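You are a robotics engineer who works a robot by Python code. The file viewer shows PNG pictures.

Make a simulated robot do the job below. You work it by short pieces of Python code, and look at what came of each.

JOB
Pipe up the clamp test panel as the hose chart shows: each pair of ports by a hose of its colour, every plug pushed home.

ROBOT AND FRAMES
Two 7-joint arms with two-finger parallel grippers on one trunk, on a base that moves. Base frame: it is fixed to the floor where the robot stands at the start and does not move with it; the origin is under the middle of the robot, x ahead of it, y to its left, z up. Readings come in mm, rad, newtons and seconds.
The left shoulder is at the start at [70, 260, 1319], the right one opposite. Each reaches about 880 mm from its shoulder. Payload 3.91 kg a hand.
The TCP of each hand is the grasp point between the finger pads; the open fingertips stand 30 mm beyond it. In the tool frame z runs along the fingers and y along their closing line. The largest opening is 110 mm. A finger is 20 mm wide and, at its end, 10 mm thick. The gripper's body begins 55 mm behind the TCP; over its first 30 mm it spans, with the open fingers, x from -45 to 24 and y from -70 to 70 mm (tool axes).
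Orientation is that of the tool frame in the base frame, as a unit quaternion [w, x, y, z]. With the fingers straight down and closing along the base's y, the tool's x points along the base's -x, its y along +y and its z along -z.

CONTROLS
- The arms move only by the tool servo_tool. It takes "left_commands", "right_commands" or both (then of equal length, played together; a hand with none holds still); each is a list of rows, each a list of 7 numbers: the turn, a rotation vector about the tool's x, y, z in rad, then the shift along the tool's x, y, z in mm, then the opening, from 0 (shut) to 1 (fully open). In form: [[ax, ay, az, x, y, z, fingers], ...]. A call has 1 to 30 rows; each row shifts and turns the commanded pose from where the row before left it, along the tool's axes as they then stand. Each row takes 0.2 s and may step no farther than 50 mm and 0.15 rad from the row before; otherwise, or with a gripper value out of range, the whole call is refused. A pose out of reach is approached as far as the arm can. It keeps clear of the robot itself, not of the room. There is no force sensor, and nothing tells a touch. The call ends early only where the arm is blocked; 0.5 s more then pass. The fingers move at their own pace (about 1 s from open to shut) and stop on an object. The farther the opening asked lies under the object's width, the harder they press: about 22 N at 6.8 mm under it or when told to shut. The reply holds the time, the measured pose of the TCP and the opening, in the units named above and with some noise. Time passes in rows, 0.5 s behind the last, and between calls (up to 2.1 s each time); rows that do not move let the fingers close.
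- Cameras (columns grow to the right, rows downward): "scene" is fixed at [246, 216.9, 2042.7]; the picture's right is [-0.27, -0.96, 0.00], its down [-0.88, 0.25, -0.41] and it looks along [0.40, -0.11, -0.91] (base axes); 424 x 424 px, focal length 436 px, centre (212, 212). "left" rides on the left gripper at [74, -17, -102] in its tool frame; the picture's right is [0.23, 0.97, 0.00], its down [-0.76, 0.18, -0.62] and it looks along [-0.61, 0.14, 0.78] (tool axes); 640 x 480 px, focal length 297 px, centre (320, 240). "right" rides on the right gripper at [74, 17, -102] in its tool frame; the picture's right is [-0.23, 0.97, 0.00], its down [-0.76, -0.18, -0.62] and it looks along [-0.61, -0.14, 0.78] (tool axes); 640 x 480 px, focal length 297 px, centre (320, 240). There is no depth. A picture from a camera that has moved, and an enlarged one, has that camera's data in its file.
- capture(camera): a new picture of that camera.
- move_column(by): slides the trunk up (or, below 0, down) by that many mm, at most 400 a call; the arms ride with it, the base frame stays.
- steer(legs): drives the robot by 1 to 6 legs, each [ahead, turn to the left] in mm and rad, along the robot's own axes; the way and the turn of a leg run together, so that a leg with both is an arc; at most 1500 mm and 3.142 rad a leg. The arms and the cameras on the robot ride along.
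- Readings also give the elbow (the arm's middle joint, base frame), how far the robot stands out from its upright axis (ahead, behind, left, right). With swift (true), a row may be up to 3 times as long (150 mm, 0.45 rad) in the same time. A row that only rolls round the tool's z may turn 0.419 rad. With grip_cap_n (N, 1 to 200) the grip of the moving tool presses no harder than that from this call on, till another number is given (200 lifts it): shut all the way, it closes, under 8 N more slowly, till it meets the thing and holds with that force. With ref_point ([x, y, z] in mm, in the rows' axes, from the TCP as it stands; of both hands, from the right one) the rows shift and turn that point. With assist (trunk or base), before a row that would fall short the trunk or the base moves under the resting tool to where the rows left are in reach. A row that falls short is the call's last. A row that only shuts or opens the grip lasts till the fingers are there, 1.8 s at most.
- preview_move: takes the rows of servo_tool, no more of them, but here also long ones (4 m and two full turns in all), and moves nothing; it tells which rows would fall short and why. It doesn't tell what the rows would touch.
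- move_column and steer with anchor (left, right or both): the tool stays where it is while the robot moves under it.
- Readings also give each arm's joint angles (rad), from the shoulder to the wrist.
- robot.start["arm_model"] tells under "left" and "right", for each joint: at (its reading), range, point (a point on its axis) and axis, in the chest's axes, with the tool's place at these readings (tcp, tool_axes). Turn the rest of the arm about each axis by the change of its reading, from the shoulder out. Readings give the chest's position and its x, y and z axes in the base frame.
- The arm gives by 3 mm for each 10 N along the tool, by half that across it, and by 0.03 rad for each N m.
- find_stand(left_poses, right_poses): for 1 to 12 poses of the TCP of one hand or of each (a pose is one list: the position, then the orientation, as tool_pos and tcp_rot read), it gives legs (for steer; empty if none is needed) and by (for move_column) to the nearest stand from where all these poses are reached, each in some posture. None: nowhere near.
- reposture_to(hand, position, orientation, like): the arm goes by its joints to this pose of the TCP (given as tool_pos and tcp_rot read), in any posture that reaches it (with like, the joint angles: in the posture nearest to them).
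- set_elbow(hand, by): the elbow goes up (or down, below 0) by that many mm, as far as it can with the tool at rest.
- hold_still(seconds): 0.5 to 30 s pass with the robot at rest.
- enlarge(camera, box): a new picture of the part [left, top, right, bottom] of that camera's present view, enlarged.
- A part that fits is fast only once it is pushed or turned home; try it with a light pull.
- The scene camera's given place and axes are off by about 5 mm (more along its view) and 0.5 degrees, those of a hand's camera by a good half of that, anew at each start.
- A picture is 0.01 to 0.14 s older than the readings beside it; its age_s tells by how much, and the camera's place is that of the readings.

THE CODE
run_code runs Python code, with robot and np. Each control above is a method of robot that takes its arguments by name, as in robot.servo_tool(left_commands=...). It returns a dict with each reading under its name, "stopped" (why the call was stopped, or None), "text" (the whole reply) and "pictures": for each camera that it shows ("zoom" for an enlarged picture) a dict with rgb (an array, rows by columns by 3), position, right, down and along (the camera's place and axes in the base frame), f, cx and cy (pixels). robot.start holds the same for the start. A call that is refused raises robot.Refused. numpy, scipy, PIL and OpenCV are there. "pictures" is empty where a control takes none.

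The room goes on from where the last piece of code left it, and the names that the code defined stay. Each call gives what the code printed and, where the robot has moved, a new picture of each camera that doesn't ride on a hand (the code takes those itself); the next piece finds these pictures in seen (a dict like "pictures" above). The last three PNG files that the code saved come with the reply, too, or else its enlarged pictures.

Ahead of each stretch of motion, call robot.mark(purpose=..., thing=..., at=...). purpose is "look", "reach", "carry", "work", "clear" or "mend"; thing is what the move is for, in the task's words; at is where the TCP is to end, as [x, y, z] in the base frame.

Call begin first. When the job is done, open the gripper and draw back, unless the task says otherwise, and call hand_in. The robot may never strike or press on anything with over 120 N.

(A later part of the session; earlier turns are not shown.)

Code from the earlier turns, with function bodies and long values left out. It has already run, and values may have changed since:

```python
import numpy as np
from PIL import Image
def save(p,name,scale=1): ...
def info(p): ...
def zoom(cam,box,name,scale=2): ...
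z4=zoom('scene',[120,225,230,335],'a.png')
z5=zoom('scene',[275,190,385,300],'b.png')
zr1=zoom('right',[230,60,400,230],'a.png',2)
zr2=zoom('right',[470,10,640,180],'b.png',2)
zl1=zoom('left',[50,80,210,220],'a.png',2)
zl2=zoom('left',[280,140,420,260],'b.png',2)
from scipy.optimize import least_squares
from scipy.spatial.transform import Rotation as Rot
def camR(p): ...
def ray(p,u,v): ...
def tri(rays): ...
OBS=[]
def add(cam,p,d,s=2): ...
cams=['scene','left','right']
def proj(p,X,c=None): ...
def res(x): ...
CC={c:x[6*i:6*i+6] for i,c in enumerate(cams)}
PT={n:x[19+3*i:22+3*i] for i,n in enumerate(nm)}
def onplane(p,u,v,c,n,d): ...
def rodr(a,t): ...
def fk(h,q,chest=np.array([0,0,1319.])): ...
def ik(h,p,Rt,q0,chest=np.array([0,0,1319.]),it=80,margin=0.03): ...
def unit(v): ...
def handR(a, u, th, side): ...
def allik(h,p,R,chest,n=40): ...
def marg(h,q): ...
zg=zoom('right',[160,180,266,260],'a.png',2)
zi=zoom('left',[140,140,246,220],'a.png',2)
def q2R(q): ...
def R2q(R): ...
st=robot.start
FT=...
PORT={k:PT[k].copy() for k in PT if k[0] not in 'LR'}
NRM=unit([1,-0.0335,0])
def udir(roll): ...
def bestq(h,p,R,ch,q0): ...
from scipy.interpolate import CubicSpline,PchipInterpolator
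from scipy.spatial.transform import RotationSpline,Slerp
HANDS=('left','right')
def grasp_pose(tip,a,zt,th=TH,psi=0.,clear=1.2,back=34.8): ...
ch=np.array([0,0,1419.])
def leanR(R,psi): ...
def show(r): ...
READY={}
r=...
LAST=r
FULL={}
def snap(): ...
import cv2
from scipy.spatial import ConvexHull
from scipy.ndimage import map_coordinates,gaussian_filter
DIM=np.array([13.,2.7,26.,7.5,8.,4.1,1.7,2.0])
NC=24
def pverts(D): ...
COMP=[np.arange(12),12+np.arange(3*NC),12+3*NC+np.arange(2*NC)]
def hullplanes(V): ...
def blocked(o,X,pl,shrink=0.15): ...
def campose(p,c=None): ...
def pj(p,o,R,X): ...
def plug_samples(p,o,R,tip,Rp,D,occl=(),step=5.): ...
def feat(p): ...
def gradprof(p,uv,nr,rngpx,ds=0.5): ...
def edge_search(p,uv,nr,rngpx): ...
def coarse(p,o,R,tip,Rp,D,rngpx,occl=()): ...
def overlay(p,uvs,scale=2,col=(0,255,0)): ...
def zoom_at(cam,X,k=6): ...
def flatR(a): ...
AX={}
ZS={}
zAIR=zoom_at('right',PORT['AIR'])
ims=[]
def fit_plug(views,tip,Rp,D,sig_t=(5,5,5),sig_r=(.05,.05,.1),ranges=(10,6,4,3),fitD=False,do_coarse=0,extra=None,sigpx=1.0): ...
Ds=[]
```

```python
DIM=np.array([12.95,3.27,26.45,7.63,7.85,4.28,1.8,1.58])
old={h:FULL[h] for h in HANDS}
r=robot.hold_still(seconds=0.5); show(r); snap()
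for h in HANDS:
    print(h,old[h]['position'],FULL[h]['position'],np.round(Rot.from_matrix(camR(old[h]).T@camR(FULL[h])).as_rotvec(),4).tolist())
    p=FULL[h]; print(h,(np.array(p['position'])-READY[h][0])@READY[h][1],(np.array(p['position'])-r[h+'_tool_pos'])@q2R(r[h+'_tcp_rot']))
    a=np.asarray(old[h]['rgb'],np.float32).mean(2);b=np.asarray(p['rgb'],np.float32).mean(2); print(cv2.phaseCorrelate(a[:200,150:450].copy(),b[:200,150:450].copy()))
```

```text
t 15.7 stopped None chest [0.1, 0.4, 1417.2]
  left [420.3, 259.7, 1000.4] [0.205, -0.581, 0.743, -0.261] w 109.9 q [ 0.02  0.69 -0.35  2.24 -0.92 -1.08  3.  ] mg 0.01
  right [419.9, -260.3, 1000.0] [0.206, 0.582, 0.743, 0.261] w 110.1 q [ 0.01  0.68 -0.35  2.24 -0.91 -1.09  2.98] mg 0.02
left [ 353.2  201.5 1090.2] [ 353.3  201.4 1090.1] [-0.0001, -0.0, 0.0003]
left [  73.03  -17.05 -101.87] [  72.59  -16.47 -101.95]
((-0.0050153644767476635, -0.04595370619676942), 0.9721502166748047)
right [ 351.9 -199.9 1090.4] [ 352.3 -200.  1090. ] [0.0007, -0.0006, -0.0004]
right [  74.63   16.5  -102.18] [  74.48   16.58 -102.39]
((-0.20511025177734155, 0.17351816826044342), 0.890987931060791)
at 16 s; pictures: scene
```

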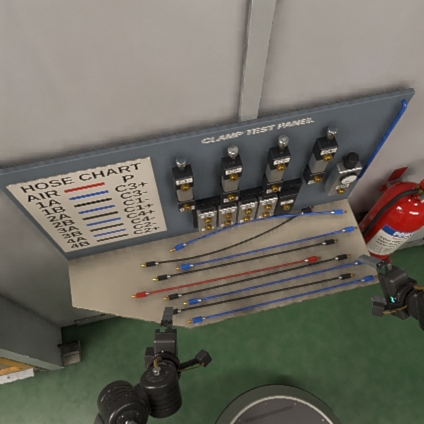

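```python
MS={h:[] for h in HANDS}
def addmount(r,P):
    for h in HANDS:
        R=q2R(r[h+'_tcp_rot']); MS[h].append(((np.array(P[h]['position'])-r[h+'_tool_pos'])@R,R.T@camR(P[h])))
addmount(st,{'left':zi,'right':zg}); addmount(LAST,old); addmount(r,FULL)
MOUNT={}
def updmount():
    F=np.diag([1,-1,1.]);Fc=np.diag([-1,1,1.])
    ps=[m[0] for m in MS['right']]+[F@m[0] for m in MS['left']]; Rs=[m[1] for m in MS['right']]+[F@m[1]@Fc for m in MS['left']]
    p=np.mean(ps,0);R=Rot.from_matrix(np.array(Rs)).mean().as_matrix()
    MOUNT['right']=(p,R);MOUNT['left']=(F@p,F@R@Fc); return p,np.std(ps,0),R
print(updmount())
def toolpose(h,p):
    Rt=camR(p)@MOUNT[h][1].T; return np.array(p['position'],float)-Rt@MOUNT[h][0],Rt
# virtual point observations
KEY=39.4
VO=[]  # name, cam, pic, u, v, sigma, view id
def plug_obs(k,p,cam,vid,co=60,occl=(),tip=None,ax=None):
    o,R=campose(p,CC[cam]); sg=0.8 if cam!='scene' else 0.6
    t,Rq,_,inf=fit_plug([(p,o,R,occl)],PT[k] if tip is None else tip,flatR(AX[k] if ax is None else ax),DIM,sig_t=(4,4,4),sig_r=(.01,.05,.03),do_coarse=co)
    ok=inf['inl']>0.8 and inf['n']>40
    if ok:
        for nm_,X in((k,t),(k+'b',t-KEY*Rq[:,2])):
            u=pj(p,o,R,X); VO.append((nm_,cam,p,u[0],u[1],sg,vid))
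    return ok,inf
for k in AX:
    if k=='R7':continue
    for p in ZS[k]: 
        ok,inf=plug_obs(k,p,p['cam'],p['cam']+('1' if p['cam']!='scene' else '0'),60 if p['cam']!='scene' else 10)
        if not ok: print('bad',k,p['cam'],inf['inl'])
    for p,c in(((zr2,'right'),(zl2,'left')) if k[0]=='L' else ((zr1,'right'),(zl1,'left'))):
        if c=='left' and k=='R4':continue
        ok,inf=plug_obs(k,p,c,c+'0',6)
        if not ok: print('bad0',k,c,inf['inl'])
def port_obs(p,cam,X,co=40,occl=(),ret=False):
    o,R=campose(p,CC[cam]); e1=np.array([0,0,1.]);e2=np.cross(NRM,e1); t=np.arange(48)*2*np.pi/48
    def ring(X,r): return pj(p,o,R,X+r*(np.cos(t)[:,None]*e1+np.sin(t)[:,None]*e2))
    F=feat(p); g=F.mean(2); yl=(F[...,0]+F[...,1])/2-F[...,2]
    def sm(A,U): return map_coordinates(A,[U[...,1]-.5,U[...,0]-.5],order=1,mode='nearest')
    U={r_:ring(X,r_) for r_ in(2.4,RH[0]+0.3,6.5)}; c0=pj(p,o,R,X)
    dd=np.stack(np.meshgrid(np.arange(-co,co+1,1.5),np.arange(-co,co+1,1.5)),-1).reshape(-1,1,2)
    a,b,c=[U[k][None]+dd for k in U]
    sc=(np.clip(sm(g,b)-sm(g,a),-30,40)+np.clip(sm(yl,c)-sm(yl,a),-30,40)+np.clip(sm(yl,c)-sm(yl,b),-30,40)).mean(1)
    sh=dd[sc.argmax(),0]
    for rg in(3,2.5,2):
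        A=[];B=[];Wt=[]
        for ir,(r_,A_,sgn) in enumerate(((RH[0],g,1),(RH[1],yl,1))):
            u=ring(X,r_); tg=np.roll(u,-1,0)-np.roll(u,1,0); nr=np.c_[tg[:,1],-tg[:,0]]; nr/=np.linalg.norm(nr,axis=1)[:,None]; nr*=np.sign(((u-c0)*nr).sum(1))[:,None]
            s=np.arange(-rg-1,rg+1.01,.25); I=sm(A_,(u+sh)[:,None]+s[None,:,None]*nr[:,None]); gr=np.clip(I[:,4:]-I[:,:-4],0,None)**3; s=s[2:-2]
            w=gr.max(1)**(1/3); d=(gr*s).sum(1)/(gr.sum(1)+1e-9); w=np.clip(w/np.percentile(w,70),0,1)
            X3=X+r_*(np.cos(t)[:,None]*e1+np.sin(t)[:,None]*e2)
            for pl in occl: w=w*~blocked(o,X3,pl)
            rad=((u-c0)*nr).sum(1); Z=np.zeros((48,2));Z[:,ir]=rad/r_
            A.append(np.c_[nr,Z]);B.append(d);Wt.append(w)
        A=np.vstack(A);B=np.concatenate(B);w0=np.concatenate(Wt);w=w0.copy()
        for _ in range(4):
            x=np.linalg.lstsq(A*w[:,None],B*w,rcond=None)[0]; e=B-A@x; w=w0/np.sqrt(1+(e/0.5)**2)
        sh=sh+x[:2]
    out=dict(uv=c0+sh,sc=sc.max(),med=np.median(np.abs(e)),r=np.array(RH)+x[2:],shift=sh,rings=np.vstack([ring(X,RH[0])+sh,ring(X,RH[1])+sh]))
    return out
RH=[3.7,4.4]
o_=port_obs(zAIR,'right',PORT['AIR']); print({k:v for k,v in o_.items() if k!='rings'}); VO.append(('AIR','right',zAIR,*o_['uv'],0.5,'right1'))
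Image.fromarray(overlay(zAIR,o_['rings'],2)).save('a.png')
ZP={k:zoom_at('scene',PORT[k]) for k in PORT}
for k in PORT:
    o_=port_obs(ZP[k],'scene',PORT[k],8); print(k,o_['shift'],round(o_['sc']),round(o_['med'],2),o_['r']); VO.append((k,'scene',ZP[k],*o_['uv'],0.5,'scene0'))
for k,c,p,u,v in OBS:
    if k[0] not in 'LR' and c!='scene':
        o_=port_obs(p,c,PORT[k],4); print(k,c,o_['uv']-[u,v],round(o_['sc']),round(o_['med'],2),o_['r']); VO.append((k,c,p,*o_['uv'],0.5,c+'0'))
```

```text
(array([  73.66,   16.77, -102.56]), array([0.72, 0.8 , 0.6 ]), array([[-0.23, -0.76, -0.61],
       [ 0.97, -0.18, -0.14],
       [-0.  , -0.62,  0.78]]))
bad R2 scene 0.7555555555555555
{'uv': array([294.33, 248.66]), 'sc': np.float64(120.0), 'med': np.float64(0.17089266176967888), 'r': array([3.81, 4.58]), 'shift': array([-21.91,  11.18])}
1A [0.58 1.47] 90 0.16 [3.39 4.8 ]
1B [0.66 1.35] 89 0.19 [3.35 4.81]
2A [1.21 0.95] 91 0.21 [3.4  4.77]
2B [0.55 0.92] 88 0.19 [3.37 4.82]
3A [0.88 0.88] 89 0.18 [3.38 4.76]
3B [0.4 0.6] 79 0.28 [3.33 4.75]
4A [0.72 0.74] 87 0.19 [3.39 4.76]
4B [0.77 0.51] 76 0.24 [3.39 4.76]
AIR [ 1.64 -0.12] 77 0.26 [3.37 4.77]
C3+ [0.38 0.55] 103 0.16 [3.44 4.78]
C4+ [0.81 0.44] 99 0.16 [3.43 4.77]
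P [0.7  0.09] 89 0.26 [3.36 4.72]
C1+ [0.82 2.54] 105 0.15 [3.46 4.78]
C2+ [0.57 1.65] 100 0.15 [3.45 4.79]
C1- [1.29 3.23] 112 0.18 [3.52 4.83]
C2- [1.12 2.3 ] 119 0.17 [3.47 4.8 ]
C3- [0.78 1.41] 115 0.18 [3.51 4.81]
C4- [1.69 0.42] 111 0.22 [3.49 4.84]
AIR right [0.08 0.96] 107 0.12 [3.29 4.89]
P right [0.33 0.35] 108 0.1 [3.34 4.82]
4B right [0.2  0.38] 102 0.14 [3.34 4.79]
4A right [0.39 0.08] 110 0.1 [3.41 4.83]
3B right [0.55 0.57] 104 0.15 [3.36 4.79]
3A right [0.58 0.18] 111 0.11 [3.37 4.85]
C4+ right [0.43 0.17] 120 0.11 [3.4  4.86]
C3+ right [ 1.05 -0.02] 120 0.11 [3.41 4.9 ]
4B left [ 0.11 -0.16] 112 0.1 [3.25 4.89]
4A left [0.54 0.42] 119 0.09 [3.25 4.79]
3B left [0.45 0.48] 114 0.09 [3.2  4.93]
3A left [ 0.34 -0.11] 120 0.08 [3.12 4.78]
2B left [0.45 0.07] 113 0.1 [3.14 4.98]
2A left [-0.01  0.29] 120 0.08 [3.12 4.82]
1B left [0.25 0.14] 112 0.1 [3.13 4.98]
1A left [0.43 0.19] 120 0.07 [3.07 4.85]
at 16 s; pictures: a.png
```

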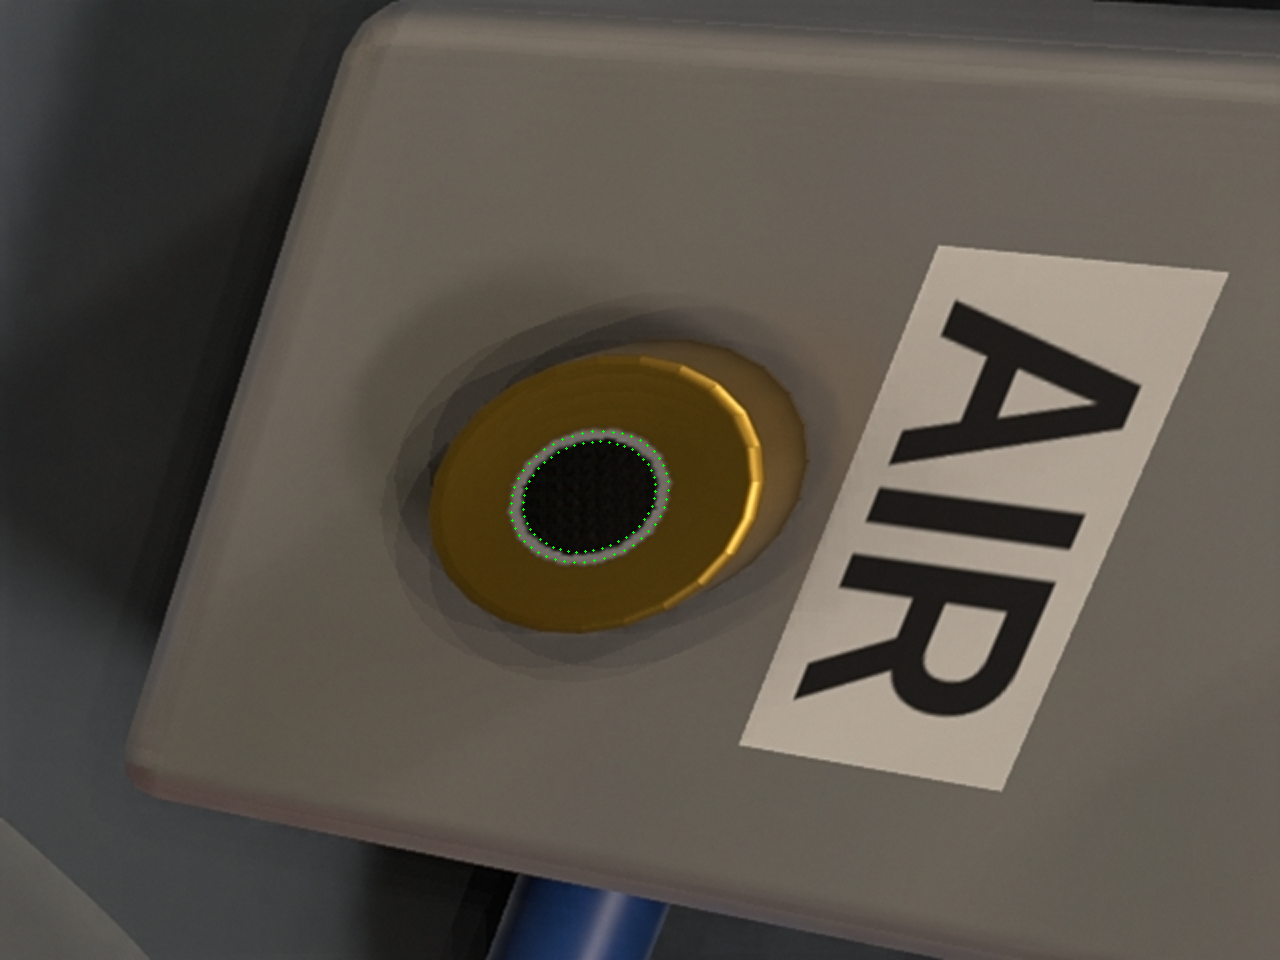

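```python
RH=[3.75,4.6]
from scipy.sparse import lil_matrix
XP={k:PORT[k].copy() for k in PORT}
for k in AX:
    if k!='R7': XP[k]=PT[k].copy(); XP[k+'b']=PT[k]-KEY*AX[k]
ROWS=[[a+'A' for a in '1234'],[a+'B' for a in '1234'],['C%s+'%a for a in '1234'],['C%s-'%a for a in '1234']]
def bundle(verbose=True,useft=True):
    global NRM,ZPIN
    nm=[k for k in XP if any(o[0]==k for o in VO)]; ix={k:i for i,k in enumerate(nm)}; vids=sorted({o[6] for o in VO}); iv={v:i for i,v in enumerate(vids)}
    A=dict(i=np.array([ix[o[0]] for o in VO]),c=np.array([cams.index(o[1]) for o in VO]),v=np.array([iv[o[6]] for o in VO]),R=np.array([camR(o[2]) for o in VO]),o=np.array([o[2]['position'] for o in VO],float),
           k=np.array([[o[2]['f'],o[2]['cx'],o[2]['cy']] for o in VO]),uv=np.array([[o[3],o[4]] for o in VO]),s=np.array([o[5] for o in VO]))
    n0=18+4+6*len(vids); ports=[k for k in nm if k in PORT]; plugs=[k for k in nm if k not in PORT]
    def reproj(x):
        C=x[:18].reshape(3,6)[A['c']]+x[22:n0].reshape(-1,6)[A['v']]; P=x[n0:].reshape(-1,3)[A['i']]
        q=np.einsum('ni,nij->nj',P-A['o'],A['R'])-C[:,:3]; q=Rot.from_rotvec(C[:,3:]).inv().apply(q)
        return (A['k'][:,1:]+A['k'][:,:1]*q[:,:2]/q[:,2:]-A['uv'])
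    def f(x):
        e=reproj(x)/A['s'][:,None]; e=np.sign(e)*2*np.sqrt(np.log1p((e/2)**2)); P=x[n0:].reshape(-1,3); C=x[:18].reshape(3,6)
        r=[e.ravel(),C[0]/[5,5,10,.009,.009,.009],C[1]/[3,3,3,.005,.005,.005],C[2]/[3,3,3,.005,.005,.005],(x[22:n0].reshape(-1,6)/[.25,.25,.25,.0006,.0006,.0006]).ravel()]
        r.append([(P[ix[k],2]-x[18])/(0.2 if k[:2]!='R8' else 1.) for k in plugs])
        r.append([(P[ix[k],0]-x[19]-x[20]*P[ix[k],1]-x[21]*(P[ix[k],2]-1050))/0.2 for k in ports]); r.append([x[21]/0.0005])
        r.append([(P[ix[a],2]-P[ix[b],2])/0.15 for row in ROWS for a,b in zip(row,row[1:])])
        if useft:
            for ic,h in((1,'left'),(2,'right')):
                for p,X,uv in FT[h]:
                    t,R=toolpose(h,p); r.append((proj(p,t+R@np.array(X,float),C[ic])-np.array(uv)/2)/8)
        return np.concatenate([np.ravel(a) for a in r])
    x0=np.r_[np.concatenate([CC[c] for c in cams]),863,673,0.0335,0,np.zeros(6*len(vids)),np.concatenate([XP[k] for k in nm])]
    s=least_squares(f,x0,x_scale='jac',max_nfev=30); x=s.x; sd=np.sqrt(np.diag(np.linalg.inv(s.jac.T@s.jac)))
    for i,c in enumerate(cams): CC[c]=x[6*i:6*i+6]
    for k in nm: XP[k]=x[n0+3*ix[k]:n0+3*ix[k]+3]
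    for k in ports: PORT[k]=XP[k]
    for k in AX:
        if k in ix and k not in MOVED: PT[k]=XP[k]; AX[k]=unit((XP[k]-XP[k+'b'])*[1,1,0])
    NRM=unit([1,-x[20],0]); ZPIN=x[18]; e=reproj(x)
    print('cost',round(s.cost,1),'n',len(s.fun),'zpin',x[18].round(2),sd[18].round(2),'plane',x[19].round(2),sd[19].round(2),x[20].round(4))
    for i,c in enumerate(cams): print(c,CC[c][:3],np.degrees(CC[c][3:]),'sd',sd[6*i:6*i+3],np.degrees(sd[6*i+3:6*i+6]))
    if verbose:
        for v in vids: print(v,'rms',np.sqrt((e[A['v']==iv[v]]**2).mean()).round(2),x[22+6*iv[v]:25+6*iv[v]],np.degrees(x[25+6*iv[v]:28+6*iv[v]]))
        for k in ports: print(k,XP[k],sd[n0+3*ix[k]:n0+3*ix[k]+3])
MOVED=set()
bundle()
for k in AX: print(k,PT[k],AX[k].round(3).tolist(),np.linalg.norm(XP[k]-XP[k+'b']).round(2) if k in XP else '')
for h in HANDS:
    for p,X,uv in FT[h]:
        t,R=toolpose(h,p); print(h,X,proj(p,t+R@np.array(X,float),CC[h])-np.array(uv)/2)
```

```text
cost 34.7 n 461 zpin 855.71 0.68 plane 674.0 0.53 0.0293
scene [ 5.97 -3.39  0.52] [ 0.08 -0.04 -0.76] sd [1.15 1.43 0.84] [0.08 0.06 0.07]
left [ 1.52 -1.91  0.34] [ 0.23  0.16 -0.12] sd [0.34 0.39 0.53] [0.05 0.05 0.06]
right [-1.82 -1.16  4.59] [ 0.26 -0.16  0.  ] sd [0.36 0.41 0.56] [0.06 0.05 0.06]
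left0 rms 0.24 [0.2  0.14 0.09] [-0.02  0.02 -0.01]
left1 rms 0.48 [ 0.08 -0.13 -0.15] [ 0.02 -0.    0.01]
right0 rms 0.23 [-0.18  0.1  -0.03] [-0.01 -0.   -0.02]
right1 rms 0.23 [-0.1  -0.16 -0.03] [ 0.02 -0.01  0.02]
scene0 rms 0.25 [ 0.01 -0.01  0.  ] [ 0. -0. -0.]
1A [ 676.86   96.94 1007.  ] [0.58 0.36 0.68]
1B [676.85  96.92 958.95] [0.58 0.36 0.72]
2A [ 675.27   42.96 1006.99] [0.56 0.36 0.67]
2B [675.27  42.94 958.94] [0.56 0.36 0.71]
3A [ 673.66  -11.04 1006.99] [0.53 0.35 0.67]
3B [673.65 -11.03 958.94] [0.54 0.34 0.71]
4A [ 672.07  -65.01 1006.99] [0.53 0.36 0.67]
4B [672.06 -65.04 958.94] [0.53 0.35 0.71]
AIR [ 666.23 -267.9  1006.77] [0.54 0.41 0.59]
C3+ [ 671.98  -68.89 1112.17] [0.53 0.4  0.65]
C4+ [ 668.8  -176.83 1112.17] [0.54 0.42 0.66]
P [ 670.51 -118.95  983.05] [0.54 0.39 0.83]
C1+ [ 678.31  147.   1112.17] [0.61 0.44 0.68]
C2+ [ 675.13   39.06 1112.16] [0.56 0.43 0.67]
C1- [ 678.32  147.05 1211.27] [0.62 0.49 0.76]
C2- [ 675.13   39.11 1211.27] [0.57 0.49 0.76]
C3- [ 671.99  -68.83 1211.27] [0.55 0.52 0.75]
C4- [ 668.81 -176.81 1211.26] [0.55 0.56 0.76]
L0 [472.23 210.23 855.69] [0.029, 1.0, -0.0] 40.13
R0 [ 456.06 -333.98  855.7 ] [-0.03, -1.0, -0.0] 39.94
L1 [510.25 268.51 855.76] [0.058, 0.998, 0.0] 39.85
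R1 [ 477.66 -274.56  855.7 ] [-0.06, -0.998, -0.0] 40.05
L2 [523.19 208.72 855.68] [0.03, 1.0, -0.0] 40.11
R2 [ 507.22 -335.5   855.72] [-0.028, -1.0, -0.0] 40.06
L3 [550.07 257.66 855.7 ] [0.029, 1.0, -0.0] 39.86
R3 [ 534.03 -286.16  855.68] [-0.03, -1.0, -0.0] 39.99
L4 [579.12 342.01 855.67] [0.052, 0.999, 0.0] 39.79
R4 [ 550.17 -201.31  855.65] [-0.052, -0.999, -0.0] 40.17
L5 [611.01 275.23 855.69] [0.045, 0.999, 0.0] 39.81
R5 [ 585.95 -268.16  855.68] [-0.046, -0.999, -0.0] 39.91
L6 [625.13 205.81 855.63] [0.03, 1.0, -0.0] 40.17
R6 [ 609.04 -338.29  855.72] [-0.029, -1.0, -0.0] 39.88
L7 [660.31 298.53 855.85] [0.106, 0.994, 0.0] 39.63
L8 [681.06 209.51 855.64] [-0.195, 0.981, -0.0] 39.92
R8 [ 665.13 -328.46  855.02] [-0.204, -0.979, -0.0] 40.16
R7 [ 702.85 -237.56  864.6 ] [0.19, -0.982, 0.0] 
left (10, -55, 30) [-1.95 -2.81]
left (-10, -55, 30) [-0.99  3.67]
left (10, 55, 30) [-10.71  -4.29]
left (-10, 55, 30) [-10.73   1.42]
right (10, -55, 30) [11.03 -1.41]
right (-10, -55, 30) [12.8  6.5]
right (10, 55, 30) [0.55 0.35]
at 16 s; pictures: none, as the robot has not moved
```

```python
DIM=np.array([13.1,3.31,26.87,7.74,7.97,4.34,1.83,1.6]); KEY=40.
ZT=ZPIN-DIM[3]*np.cos(np.pi/6); print(ZT)
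CMD={h:(READY[h][0].astype(float).copy(),READY[h][1].copy()) for h in HANDS}; GRIP={h:1.0 for h in HANDS}
def traj(start,wps,vmax=38.,wmax=0.125,n=None):
    """smooth path through way-points [(p,R),...]; returns sampler and row count"""
    P=np.array([start[0]]+[w[0] for w in wps],float);Rs=Rot.from_matrix([start[1]]+[w[1] for w in wps])
    d=np.maximum(np.linalg.norm(np.diff(P,axis=0),axis=1)/vmax,(Rs[:-1].inv()*Rs[1:]).magnitude()/wmax); d=np.maximum(d,0.05); T=np.r_[0,np.cumsum(d)]
    fp=PchipInterpolator(T,P) if len(T)>2 else (lambda t:P[0]+np.outer(t/T[1],P[1]-P[0]))
    Q=Rs.as_quat()
    for i in range(1,len(Q)):
        if Q[i]@Q[i-1]<0:Q[i]*=-1
    fr=(lambda t:Rot.from_quat(CubicSpline(T,Q,bc_type='natural')(t))) if len(T)>2 else Slerp(T,Rs)
    tt=np.linspace(0,T[-1],400);pp=fp(tt);rr=fr(tt)
    c=np.r_[0,np.cumsum(np.maximum(np.linalg.norm(np.diff(pp,axis=0),axis=1)/vmax,(rr[:-1].inv()*rr[1:]).magnitude()/wmax)+1e-9)]
    def samp(n):
        w=np.ones(n)
        if n>=4: w[0]=0.55;w[-1]=0.4
        if n>=7: w[-2]=0.75
        s=np.cumsum(w)/w.sum(); t=np.clip(np.interp(s*c[-1],c,tt),0,T[-1]); return list(zip(fp(t),fr(t).as_matrix()))
    N=int(np.ceil(c[-1])); N=N+(1 if N>=3 else 0)+(1 if N>=6 else 0)
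    return samp,max(N,1)
def torows(start,poses,grips):
    p,R=start;rows=[]
    for (p1,R1),g in zip(poses,grips):
        rows.append([float(v) for v in np.r_[Rot.from_matrix(R.T@R1).as_rotvec(),R.T@(p1-p),g]]);p,R=p1,R1
    return rows
def plan(wp,grip=None,nmin=1,gspan=(0,1),**kw):
    grip=grip or {}; S={h:traj(CMD[h],wp[h],**kw) for h in wp}; n=max(nmin,max(s[1] for s in S.values())); out={}
    for h in wp:
        poses=S[h][0](n); s=np.clip(((np.arange(n)+1)/n-gspan[0])/max(gspan[1]-gspan[0],1e-6),0,1); g=GRIP[h]+(grip.get(h,GRIP[h])-GRIP[h])*s
        out[h]=(poses,g)
    return out
def prev(pl):
    n=len(next(iter(pl.values()))[0]); k=int(np.ceil(n/30)); kw={}
    for h,(poses,g) in pl.items():
        idx=list(range(n-1,-1,-k))[::-1]; kw[h+'_commands']=torows(CMD[h],[poses[i] for i in idx],[g[i] for i in idx])
    r=robot.preview_move(**kw); print('preview n=%d:'%n,r['text']); return r
TOOL={}
def after(r,quiet=False):
    global LAST
    LAST=r; 
    for c in HANDS: FULL[c]=robot.capture(camera=c)['pictures'][c]
    addmount(r,FULL)
    for h in HANDS: TOOL[h]=toolpose(h,FULL[h])
    if not quiet:
        print('t',r['time'],'stopped',r['stopped'],'trunk',r['chest position'][2])
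        for h in HANDS: print(' ',h,TOOL[h][0],'err',TOOL[h][0]-CMD[h][0],np.degrees(Rot.from_matrix(TOOL[h][1]@CMD[h][1].T).as_rotvec()),'w',r[h+'_gripper_width'],'q',np.array(r[h+'_joint angles']))
def run(pl,quiet=False,**kw):
    n=len(next(iter(pl.values()))[0]); k=int(np.ceil(n/30)); cuts=np.linspace(0,n,k+1).round().astype(int)
    for a,b in zip(cuts,cuts[1:]):
        args={h+'_commands':torows(CMD[h],poses[a:b],g[a:b]) for h,(poses,g) in pl.items()}
        r=robot.servo_tool(**args,**kw)
        for h,(poses,g) in pl.items(): CMD[h]=(np.array(poses[b-1][0]),np.array(poses[b-1][1])); GRIP[h]=float(g[b-1])
        if r['stopped']: print(r['text']); after(r); raise RuntimeError('stopped: %s'%r['stopped'])
    after(r,quiet); return r
BACK=35.3
def up(P,d): return (P[0]+np.array([0,0,d]),P[1])
G={'left':grasp_pose(PT['L5'],AX['L5'],ZT,back=BACK),'right':grasp_pose(PT['R5'],AX['R5'],ZT,back=BACK)}
pl=plan({h:[(G[h][0]+np.array([-45,0,75.]),leanR(G[h][1],0.2)),up(G[h],28)] for h in HANDS},grip={h:23/110 for h in HANDS})
print(G); pv=prev(pl); print({k:v for k,v in pv.items() if k!='text'})
```

```text
849.00714605797
{'left': (array([609.12, 233.63, 881.19]), array([[-0.04, -1.  ,  0.02],
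       [-0.87,  0.05,  0.5 ],
       [-0.5 ,  0.  , -0.87]])), 'right': (array([ 587.86, -226.56,  881.19]), array([[ 0.04,  1.  , -0.02],
       [ 0.87, -0.05, -0.5 ],
       [-0.5 ,  0.  , -0.87]]))}
preview n=11: left hand would fall short: row 2 (row 2: joint 5, 7 at its end (1 is at the shoulder); short by 12.0 mm and 0.087 rad; another posture of the arm reaches the last pose; with assist the robot looks for a place from which the rows are in reach)
right hand would fall short: row 2, 3, 4 (row 2: joint 5, 7 at its end (1 is at the shoulder); short by 11.0 mm and 0.105 rad; another posture of the arm reaches the last pose; with assist the robot looks for a place from which the rows are in reach)
{'stopped': None, 'left hand would fall short': 'row 2 (row 2: joint 5, 7 at its end (1 is at the shoulder); short by 12.0 mm and 0.087 rad; another posture of the arm reaches the last pose; with assist the robot looks for a place from which the rows are in reach)', 'right hand would fall short': 'row 2, 3, 4 (row 2: joint 5, 7 at its end (1 is at the shoulder); short by 11.0 mm and 0.105 rad; another posture of the arm reaches the last pose; with assist the robot looks for a place from which the rows are in reach)', 'pictures': {}}
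at 16 s; pictures: scene
```

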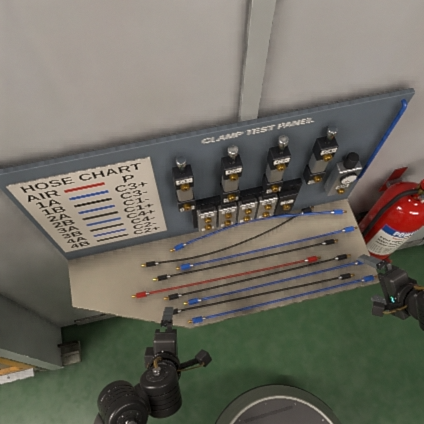

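```python
def chest(): return np.array([0,0,LAST['chest position'][2]])
def qnow(h): return np.array(LAST[h+'_joint angles'])
def jointpath(h,q0,q1,start,end,n=5,verbose=False):
    c=chest(); F0=fk(h,q0,c);F1=fk(h,q1,c);W=[]
    for s in np.linspace(0,1,n+1)[1:]:
        x,R,P,A=fk(h,q0+(q1-q0)*s,c)
        x=x+(1-s)*(start[0]-F0[0])+s*(end[0]-F1[0]); W.append((x,R))
        if verbose: print('   ',x.round(),R[:,2],'elbow',P[3].round())
    W[-1]=end; return W
wp={}
for h in HANDS:
    q,e,mg,P=bestq(h,*up(G[h],28),chest(),np.array([0.7,0.2,-0.8,1.0,0,-1.5,2.2])); print(h,q,mg)
    wp[h]=jointpath(h,qnow(h),q,CMD[h],up(G[h],28),verbose=True)
pl=plan(wp,grip={h:23/110 for h in HANDS}); pv=prev(pl)
```

```text
left [ 0.73  0.07 -0.62  0.84 -0.49 -1.65  2.42] 0.35726606535518757
    [486. 274. 960.] [ 0.56  0.01 -0.83] elbow [ 150.  452. 1100.]
    [537. 276. 927.] [ 0.47  0.14 -0.87] elbow [ 200.  410. 1093.]
    [573. 267. 904.] [ 0.33  0.26 -0.91] elbow [ 251.  364. 1100.]
    [597. 251. 897.] [ 0.18  0.38 -0.91] elbow [ 299.  318. 1120.]
    [609. 234. 909.] [ 0.02  0.5  -0.87] elbow [ 342.  270. 1152.]
right [ 0.67  0.07 -0.59  0.94 -0.39 -1.75  2.41] 0.2609258234913798
    [ 483. -275.  963.] [ 0.57 -0.02 -0.82] elbow [ 144. -452. 1098.]
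    [ 530. -278.  931.] [ 0.47 -0.16 -0.87] elbow [ 190. -409. 1089.]
    [ 561. -269.  908.] [ 0.32 -0.28 -0.9 ] elbow [ 238. -363. 1093.]
    [ 580. -250.  900.] [ 0.15 -0.39 -0.91] elbow [ 284. -316. 1109.]
    [ 588. -227.  909.] [-0.02 -0.5  -0.87] elbow [ 325. -268. 1136.]
preview n=11: every row is in reach
at 16 s; pictures: scene
```

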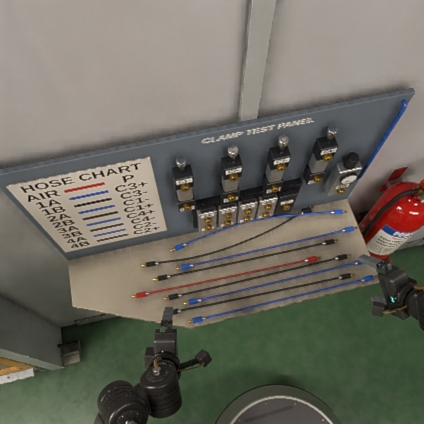

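```python
for h in HANDS: wp[h]=[up(w,d) for w,d in zip(wp[h],(12,26,34,27,0))]
pl=plan(wp,grip={h:23/110 for h in HANDS},gspan=(0,0.7)); pv=prev(pl)
if 'every row' in pv['text']:
    robot.mark(purpose='reach',thing='plugs of the black hose for 4B and C2+',at=G['left'][0].tolist())
    run(pl)
    FULL['scene']=robot.capture(camera='scene')['pictures']['scene']
    save(FULL['left'],'a.png',1); save(FULL['right'],'b.png',1); zoom('scene',[110,170,390,424],'c.png',2)
```

```text
preview n=11: every row is in reach
t 18.3 stopped None trunk 1418.6
  left [610.   234.62 910.11] err [0.88 0.99 0.93] [-0.06  0.15  0.16] w 23.0 q [ 0.76  0.07 -0.62  0.79 -0.61 -1.62  2.53]
  right [ 587.38 -225.45  909.46] err [-0.48  1.11  0.27] [ 0.01 -0.1  -0.05] w 22.5 q [ 0.69  0.06 -0.56  0.9  -0.56 -1.74  2.56]
at 18 s; pictures: scene, a.png, b.png, c.png
```

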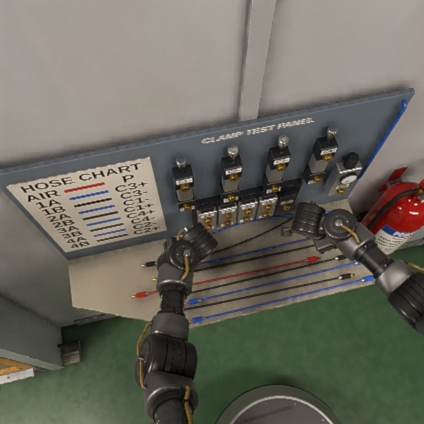

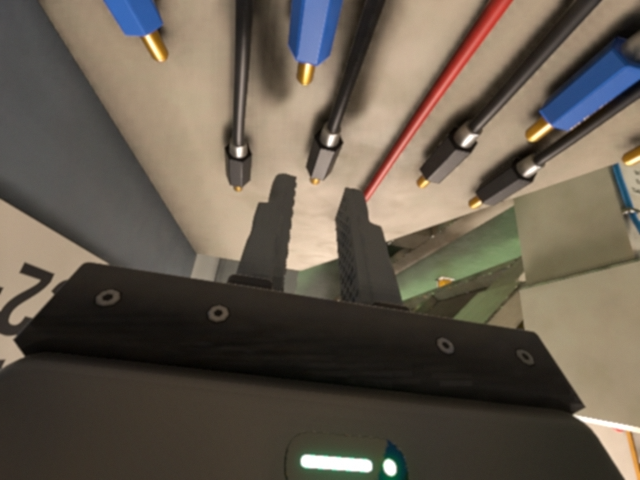

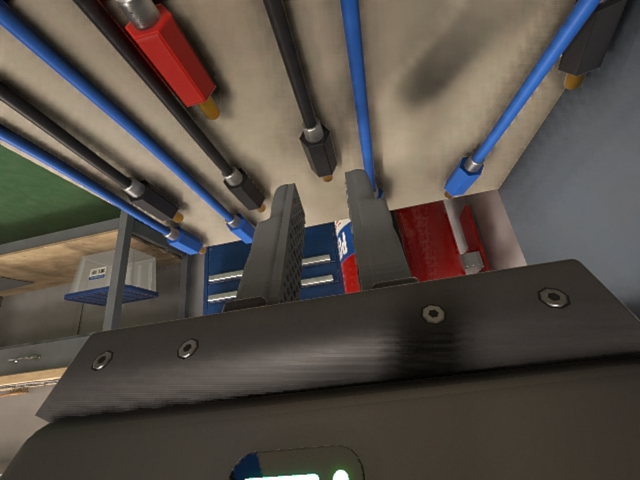

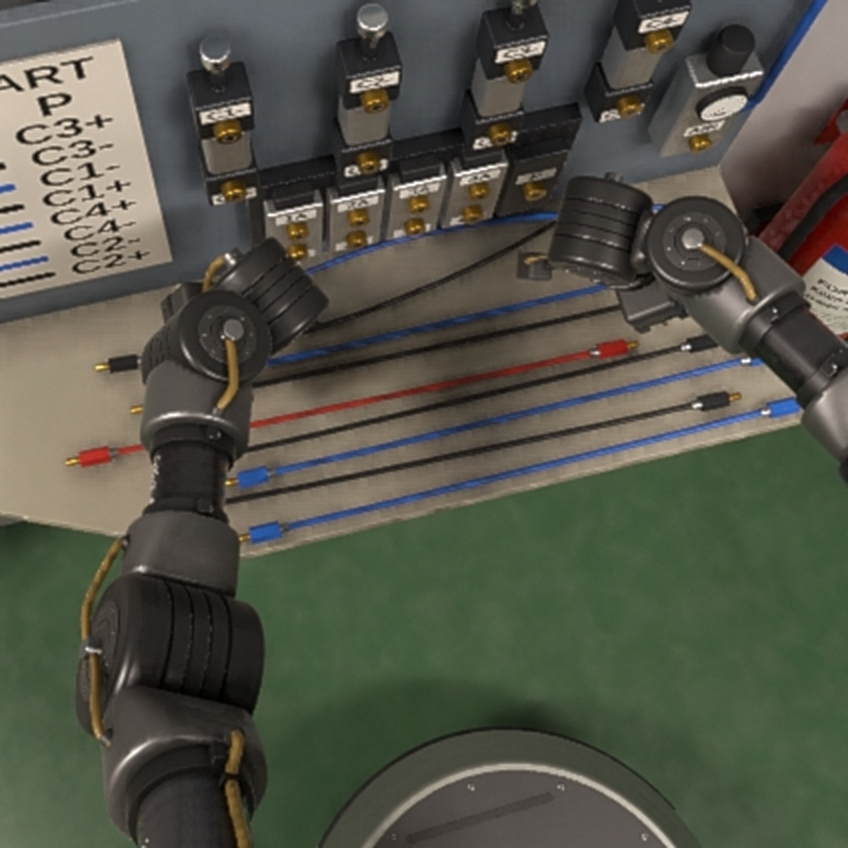

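```python
def boxpl(t,R,lo,hi):
    c=np.array([[x,y,z] for x in(lo[0],hi[0]) for y in(lo[1],hi[1]) for z in(lo[2],hi[2])],float); return hullplanes(c@R.T+t)
def finger_occl(h,w=None):
    t,R=TOOL[h]; w=(LAST[h+'_gripper_width'] if w is None else w)/2; oc=[]
    for s in(1,-1):
        oc.append(boxpl(t,R,(-10.6,s*(w-0.2),-60),(10.6,s*(w+11.5),30.8))); oc.append(boxpl(t,R,(-10.6,s*(w+1),-60),(10.6,s*(w+18),12)))
    oc.append(boxpl(t,R,(-45,-55,-140),(25,55,-54))); return oc
NV=[2]
def look_table(keys,hands=HANDS,show_=()):
    ims=[]
    for h in hands:
        oc=finger_occl(h); vid=h+str(NV[0])
        for k in keys:
            if k[0]!=h[0].upper():continue
            X=PT[k]-22*AX[k]; d=np.linalg.norm(X-FULL[h]['position']); z=zoom_at(h,X,6 if d>130 else 4)
            if z is None: continue
            n0=len(VO); ok,inf=plug_obs(k,z,h,vid,16,oc); 
            o,R=campose(z,CC[h])
            print(k,ok,inf['n'],round(inf['inl'],2),[(np.array(v[3:5])-pj(z,o,R,XP[v[0]])).round(1).tolist() for v in VO[n0:]])
            if k in show_: ims.append((z,k,oc))
    NV[0]+=1; return ims
ims=look_table(['L5','L7','L3','L1','R5','R3','R1','R8','R0'],show_=('L5','R5'))
bundle(False); print(updmount()[:2])
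ZT=ZPIN-DIM[3]*np.cos(np.pi/6)
out=[]
for z,k,oc in ims:
    o,R=campose(z,CC[z['cam']]); out.append(overlay(z,plug_samples(z,o,R,PT[k],flatR(AX[k]),DIM,oc)[1],1)); print(k,PT[k],AX[k])
Image.fromarray(np.hstack(out)).save('a.png')
```

```text
L5 True 302 0.84 [[-1.3, 16.5], [-1.7, 21.5]]
L7 True 304 0.82 [[0.6, 23.2], [-2.7, 18.7]]
L3 True 349 0.9 [[-0.3, 18.3], [0.9, 21.9]]
L1 False 390 0.76 []
R5 False 298 0.77 []
R3 True 231 0.87 [[-2.3, -0.3], [-2.3, -2.2]]
R1 False 318 0.69 []
R8 False 202 0.71 []
R0 False 241 0.77 []
cost 50.0 n 489 zpin 856.45 0.28 plane 673.79 0.3 0.0288
scene [ 6.08 -3.27  0.63] [ 0.08 -0.04 -0.78] sd [1.14 1.41 0.72] [0.07 0.06 0.06]
left [ 1.75 -2.54  0.09] [ 0.17  0.13 -0.15] sd [0.32 0.32 0.32] [0.05 0.05 0.05]
right [-1.66 -0.88  4.35] [ 0.27 -0.14 -0.01] sd [0.34 0.38 0.39] [0.06 0.05 0.05]
(array([  73.58,   17.04, -102.79]), array([0.68, 0.85, 0.79]))
L5 [610.79 275.11 856.42] [ 0.05  1.   -0.  ]
R5 [ 585.92 -267.92  856.42] [-0.05 -1.   -0.  ]
at 18 s; pictures: a.png
```

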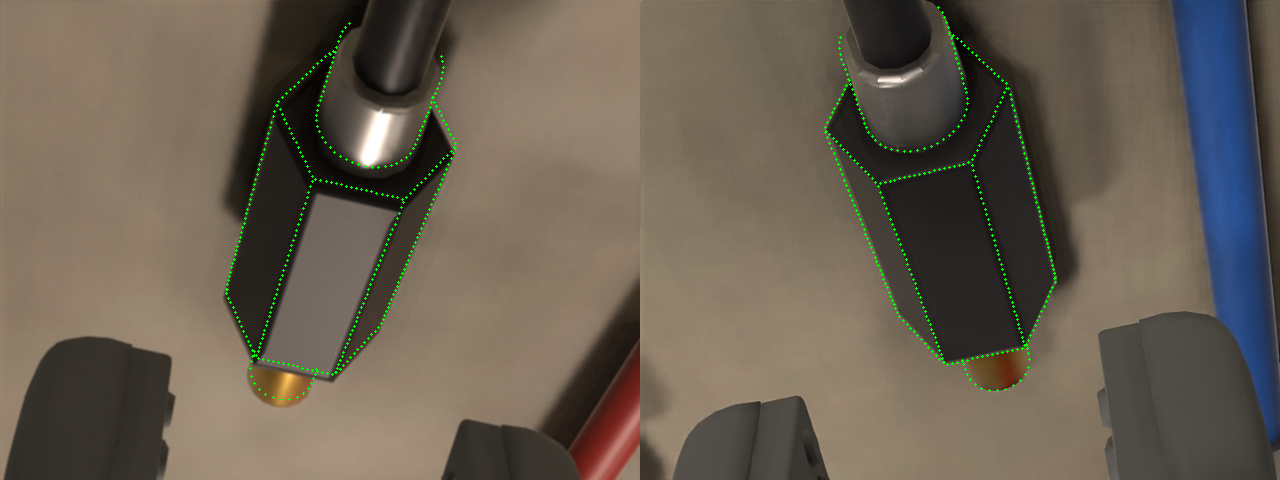

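```python
for h in HANDS:
    p=robot.capture(camera=h)['pictures'][h]; print(h,FULL[h]['position'],p['position'],[v[2]['position'] for v in VO if v[6]==h+'2'][:1],p['age_s'])
def plug_obs(k,p,cam,vid,co=60,occl=(),tip=None,ax=None):
    o,R=campose(p,CC[cam]); X=PT[k] if tip is None else tip; pxmm=p['f']/((X-o)@R[:,2]); sg=max(0.6,0.15*pxmm)
    t,Rq,_,inf=fit_plug([(p,o,R,occl)],X,flatR(AX[k] if ax is None else ax),DIM,sig_t=(4,4,4),sig_r=(.01,.05,.03),do_coarse=co,sigpx=max(1,pxmm/7))
    ok=inf['med']<max(0.6,0.09*pxmm) and inf['n']>40
    if ok:
        for nm_,X in((k,t),(k+'b',t-KEY*Rq[:,2])):
            u=pj(p,o,R,X); VO.append((nm_,cam,p,u[0],u[1],sg,vid))
    return ok,inf
VO[:]=[v for v in VO if v[6] not in('left2','right2')]; NV[0]=2
ims=look_table(['L5','L7','L3','L1','R5','R3','R1','R8','R0'],show_=('L5','R5'))
bundle(True); ZT=ZPIN-DIM[3]*np.cos(np.pi/6)
```

```text
left [622.  119.  962.2] [622.  119.  962.2] [array([622. , 119. , 962.2])] 0.107
right [ 609.4 -111.3  961.5] [ 609.4 -111.3  961.5] [array([ 609.4, -111.3,  961.5])] 0.124
L5 True 304 0.82 [[-1.8, 6.2], [-2.2, 7.7]]
L7 True 303 0.82 [[-1.5, 12.3], [-2.2, 7.2]]
L3 True 342 0.89 [[-1.5, 6.6], [-2.2, 7.7]]
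L1 True 391 0.77 [[-3.8, 7.1], [-1.3, 7.2]]
R5 True 299 0.75 [[0.4, -3.5], [2.3, -0.7]]
R3 True 225 0.88 [[-0.4, -2.9], [-0.2, -3.8]]
R1 True 264 0.81 [[0.7, -5.4], [1.8, -5.9]]
R8 False 196 0.73 []
R0 True 240 0.78 [[1.7, -4.4], [1.9, -5.0]]
cost 49.6 n 505 zpin 856.3 0.28 plane 673.72 0.29 0.0283
scene [ 5.62 -2.87  0.64] [ 0.1  -0.02 -0.81] sd [1.1  1.37 0.7 ] [0.07 0.06 0.06]
left [ 1.99 -2.64  0.14] [ 0.17  0.12 -0.17] sd [0.31 0.31 0.3 ] [0.05 0.04 0.05]
right [-1.7  -1.08  4.23] [ 0.22 -0.14 -0.05] sd [0.31 0.35 0.32] [0.05 0.04 0.05]
left0 rms 0.25 [0.22 0.16 0.11] [-0.02  0.03 -0.01]
left1 rms 0.51 [-0.04  0.14 -0.24] [ 0.   -0.02  0.  ]
left2 rms 1.78 [ 0.14 -0.54  0.01] [0.03 0.01 0.  ]
right0 rms 0.23 [-0.19  0.03 -0.02] [-0.   -0.01 -0.01]
right1 rms 0.29 [ 0.04 -0.27 -0.05] [ 0.03 -0.    0.03]
right2 rms 0.55 [0.04 0.29 0.01] [-0.02  0.01 -0.02]
scene0 rms 0.25 [ 0.01 -0.01  0.  ] [ 0. -0. -0.]
1A [ 676.49   97.08 1007.47] [0.34 0.31 0.44]
1B [676.48  97.03 959.5 ] [0.34 0.31 0.47]
2A [ 674.95   43.13 1007.47] [0.33 0.31 0.43]
2B [674.95  43.08 959.49] [0.32 0.31 0.46]
3A [ 673.4   -10.85 1007.48] [0.31 0.3  0.42]
3B [673.39 -10.87 959.49] [0.31 0.29 0.45]
4A [ 671.86  -64.81 1007.48] [0.31 0.3  0.42]
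4B [671.85 -64.86 959.49] [0.31 0.3  0.45]
AIR [ 666.2  -267.61 1007.33] [0.36 0.31 0.34]
C3+ [ 671.77  -68.63 1112.59] [0.33 0.35 0.44]
C4+ [ 668.69 -176.54 1112.6 ] [0.36 0.35 0.45]
P [ 670.35 -118.74  983.6 ] [0.34 0.33 0.64]
C1+ [ 677.89  147.17 1112.59] [0.38 0.39 0.47]
C2+ [ 674.81   39.29 1112.59] [0.35 0.39 0.46]
C1- [ 677.9   147.28 1211.59] [0.39 0.44 0.6 ]
C2- [ 674.82   39.39 1211.58] [0.35 0.45 0.59]
C3- [ 671.78  -68.51 1211.58] [0.35 0.46 0.59]
C4- [ 668.71 -176.48 1211.58] [0.37 0.48 0.6 ]
at 18 s; pictures: 127_zoom.png, 128_zoom.png, 129_zoom.png
```

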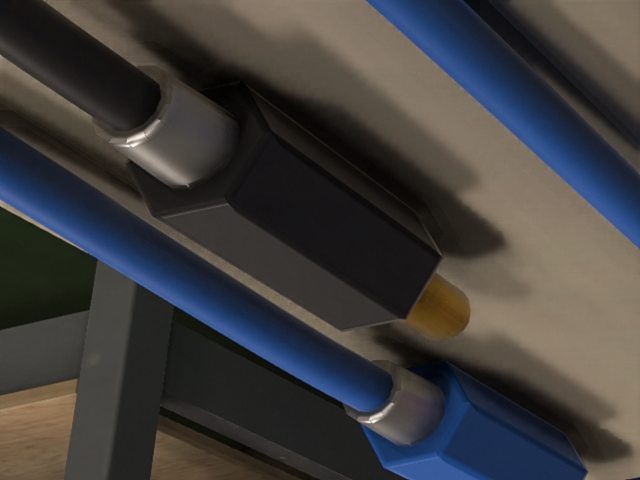

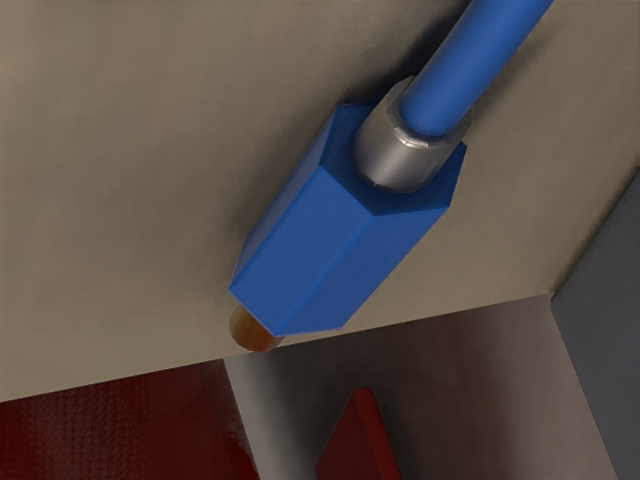

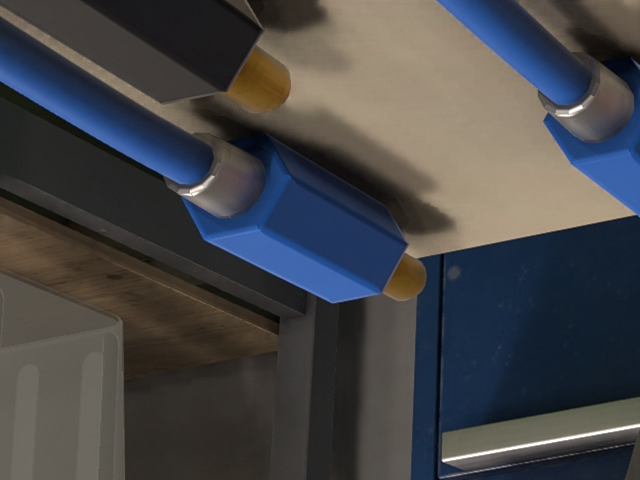

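```python
def corr(h,T,k=1.):
    """commanded pose that should bring the measured pose to T"""
    dR=Rot.from_matrix(CMD[h][1]@TOOL[h][1].T).as_rotvec()*k
    return T[0]+k*(CMD[h][0]-TOOL[h][0]),Rot.from_rotvec(dR).as_matrix()@T[1]
def settle(pl,n=1,grip=None):
    return {h:(list(po)+[po[-1]]*n,np.r_[g,[g[-1] if not grip or h not in grip else grip[h]]*n]) for h,(po,g) in pl.items()}
def lowcorner(h): t,R=TOOL[h]; return t+R@np.array([10,0,30.])
G={'left':grasp_pose(PT['L5'],AX['L5'],ZT,back=BACK,clear=1.5),'right':grasp_pose(PT['R5'],AX['R5'],ZT,back=BACK,clear=1.5)}
pl=settle(plan({h:[corr(h,G[h],0.7)] for h in HANDS},nmin=4),1)
run(pl)
for h in HANDS: print(h,TOOL[h][0]-G[h][0],'corner above table',lowcorner(h)[2]-ZT)
ims=[zoom_at(h,PT[k]-22*AX[k],4) for h,k in(('left','L5'),('right','R5'))]
out=[]
for z,k in zip(ims,('L5','R5')):
    h=z['cam'];o,R=campose(z,CC[h]); out.append(overlay(z,plug_samples(z,o,R,PT[k],flatR(AX[k]),DIM,finger_occl(h))[1],1))
Image.fromarray(np.hstack(out)).save('a.png')
```

```text
t 19.5 stopped None trunk 1418.6
  left [609.47 232.94 882.65] err [1.39 0.14 1.22] [-0.16  0.2   0.24] w 23.0 q [ 0.78  0.05 -0.71  0.66 -0.53 -1.51  2.51]
  right [ 588.18 -226.97  881.98] err [-0.01  0.24  0.09] [ 0.03 -0.15 -0.1 ] w 22.5 q [ 0.71  0.05 -0.64  0.77 -0.5  -1.62  2.56]
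left [ 0.77 -0.55  0.57] corner above table 2.0546944189497935
right [ 0.33 -0.54 -0.1 ] corner above table 1.4005321472208152
at 20 s; pictures: scene, a.png
```

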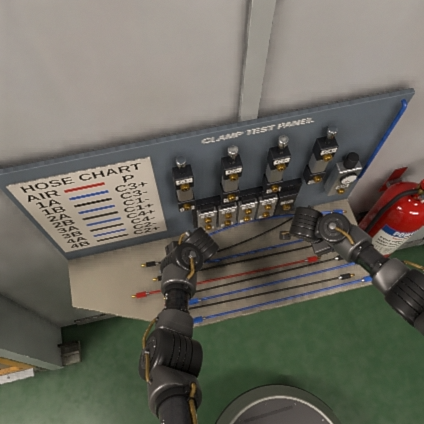

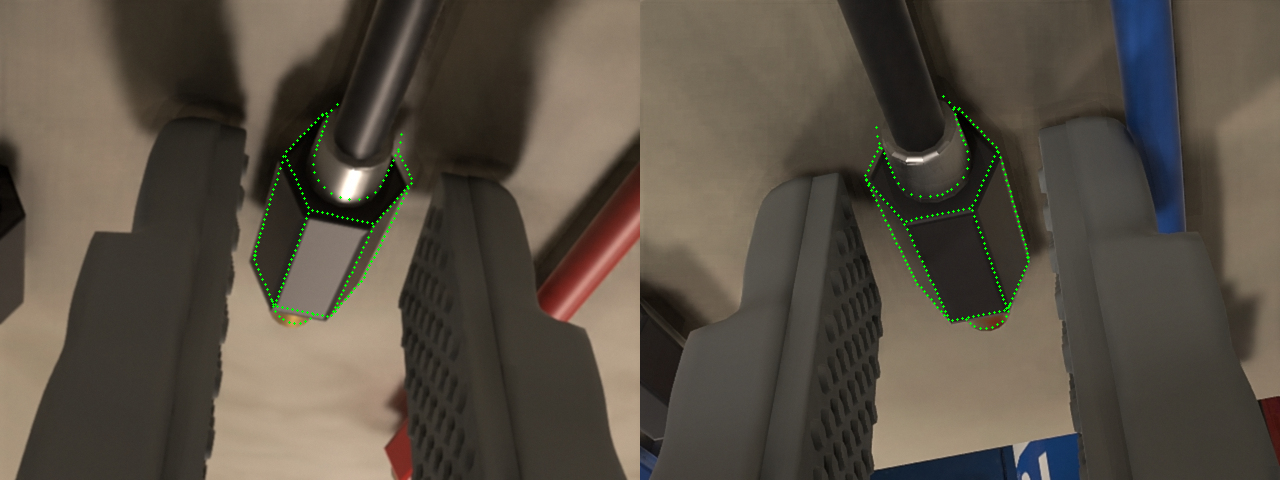

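```python
pl={'left':([up(CMD['left'],-0.8)]*2,np.array([0.17,0.])),'right':([up(CMD['right'],-0.2)]*2,np.array([0.17,0.]))}
run(settle(pl,1))
INH={}
def set_inhand(h,k):
    t,R=TOOL[h]; tip=(PT[k]-t)@R; tip[1]=0; Rp=R.T@flatR(AX[k]); INH[h]=(tip,Rp)
def meas_inhand(h,co=14,name=None,sig_t=(1.5,1.5,1.5),sig_r=(.06,.06,.3),rolls=(0,),k=5,other=False,w=None):
    t,R=TOOL[h]; tip,Rp=INH[h]; z=zoom_at(h,t+R@(tip-18*Rp[:,2]),k); o,Rc=campose(z,CC[h]); oc=finger_occl(h,w); best=None
    views=[(z,o,Rc,oc)]
    def extra(tt,Rq):
        a=(tt-30*Rq[:,2]-t)@R[:,1]; return np.array([a/0.7,(Rq[:,2]@R[:,1])/0.03])
    for ro in rolls:
        res=fit_plug(views,t+R@tip,R@Rp@Rot.from_rotvec([0,0,ro]).as_matrix(),DIM,sig_t=sig_t,sig_r=sig_r,do_coarse=co,ranges=(12,8,6,4,3,3),extra=extra,sigpx=1.3)
        if best is None or res[3]['inl']*res[3]['n']>best[3]['inl']*best[3]['n']: best=res
    tt,Rq,_,inf=best; new=((tt-t)@R,R.T@Rq); a=new[1][:,2]
    print(h,'tip',new[0],'moved(plug frame)',(new[0]-tip)@Rp,'tilt',np.degrees(np.arctan2(a[2],-a[0])).round(2),'yaw',np.degrees(a[1]).round(2),'roll',np.degrees(np.arctan2(new[1][1,1],new[1][1,0])).round(1)%60,'n',inf['n'],'inl',round(inf['inl'],2),'sd',inf['sd'][:3],np.degrees(inf['sd'][3:5]))
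    INH[h]=new
    return overlay(z,plug_samples(z,o,Rc,tt,Rq,DIM,oc)[1],1)
for h,k in(('left','L5'),('right','R5')): set_inhand(h,k); print(INH[h][0])
Image.fromarray(np.hstack([meas_inhand(h,rolls=(0,.26,-.26,.52)) for h in HANDS])).save('a.png')
MOVED|={'L5','R5'}
```

```text
t 20.8 stopped None trunk 1418.6
  left [608.58 233.45 881.45] err [0.49 0.65 0.82] [-0.16  0.19  0.19] w 14.4 q [ 0.78  0.05 -0.71  0.66 -0.52 -1.51  2.51]
  right [ 588.29 -226.96  881.55] err [ 0.1   0.25 -0.13] [ 0.05 -0.13 -0.08] w 14.5 q [ 0.71  0.05 -0.64  0.77 -0.5  -1.61  2.56]
[-23.6   0.   42.6]
[-23.01   0.    42.44]
left tip [-23.87   0.71  42.5 ] moved(plug frame) [0.71 0.22 0.19] tilt 30.29 yaw 0.43 roll 0.1 n 161 inl 0.93 sd [0.14 0.26 0.57] [0.24 0.17]
right tip [-23.33   0.44  42.78] moved(plug frame) [ 0.44 -0.13  0.45] tilt 30.9 yaw 0.8 roll 59.8 n 190 inl 0.78 sd [0.11 0.29 0.57] [0.31 0.19]
at 21 s; pictures: scene, a.png
```

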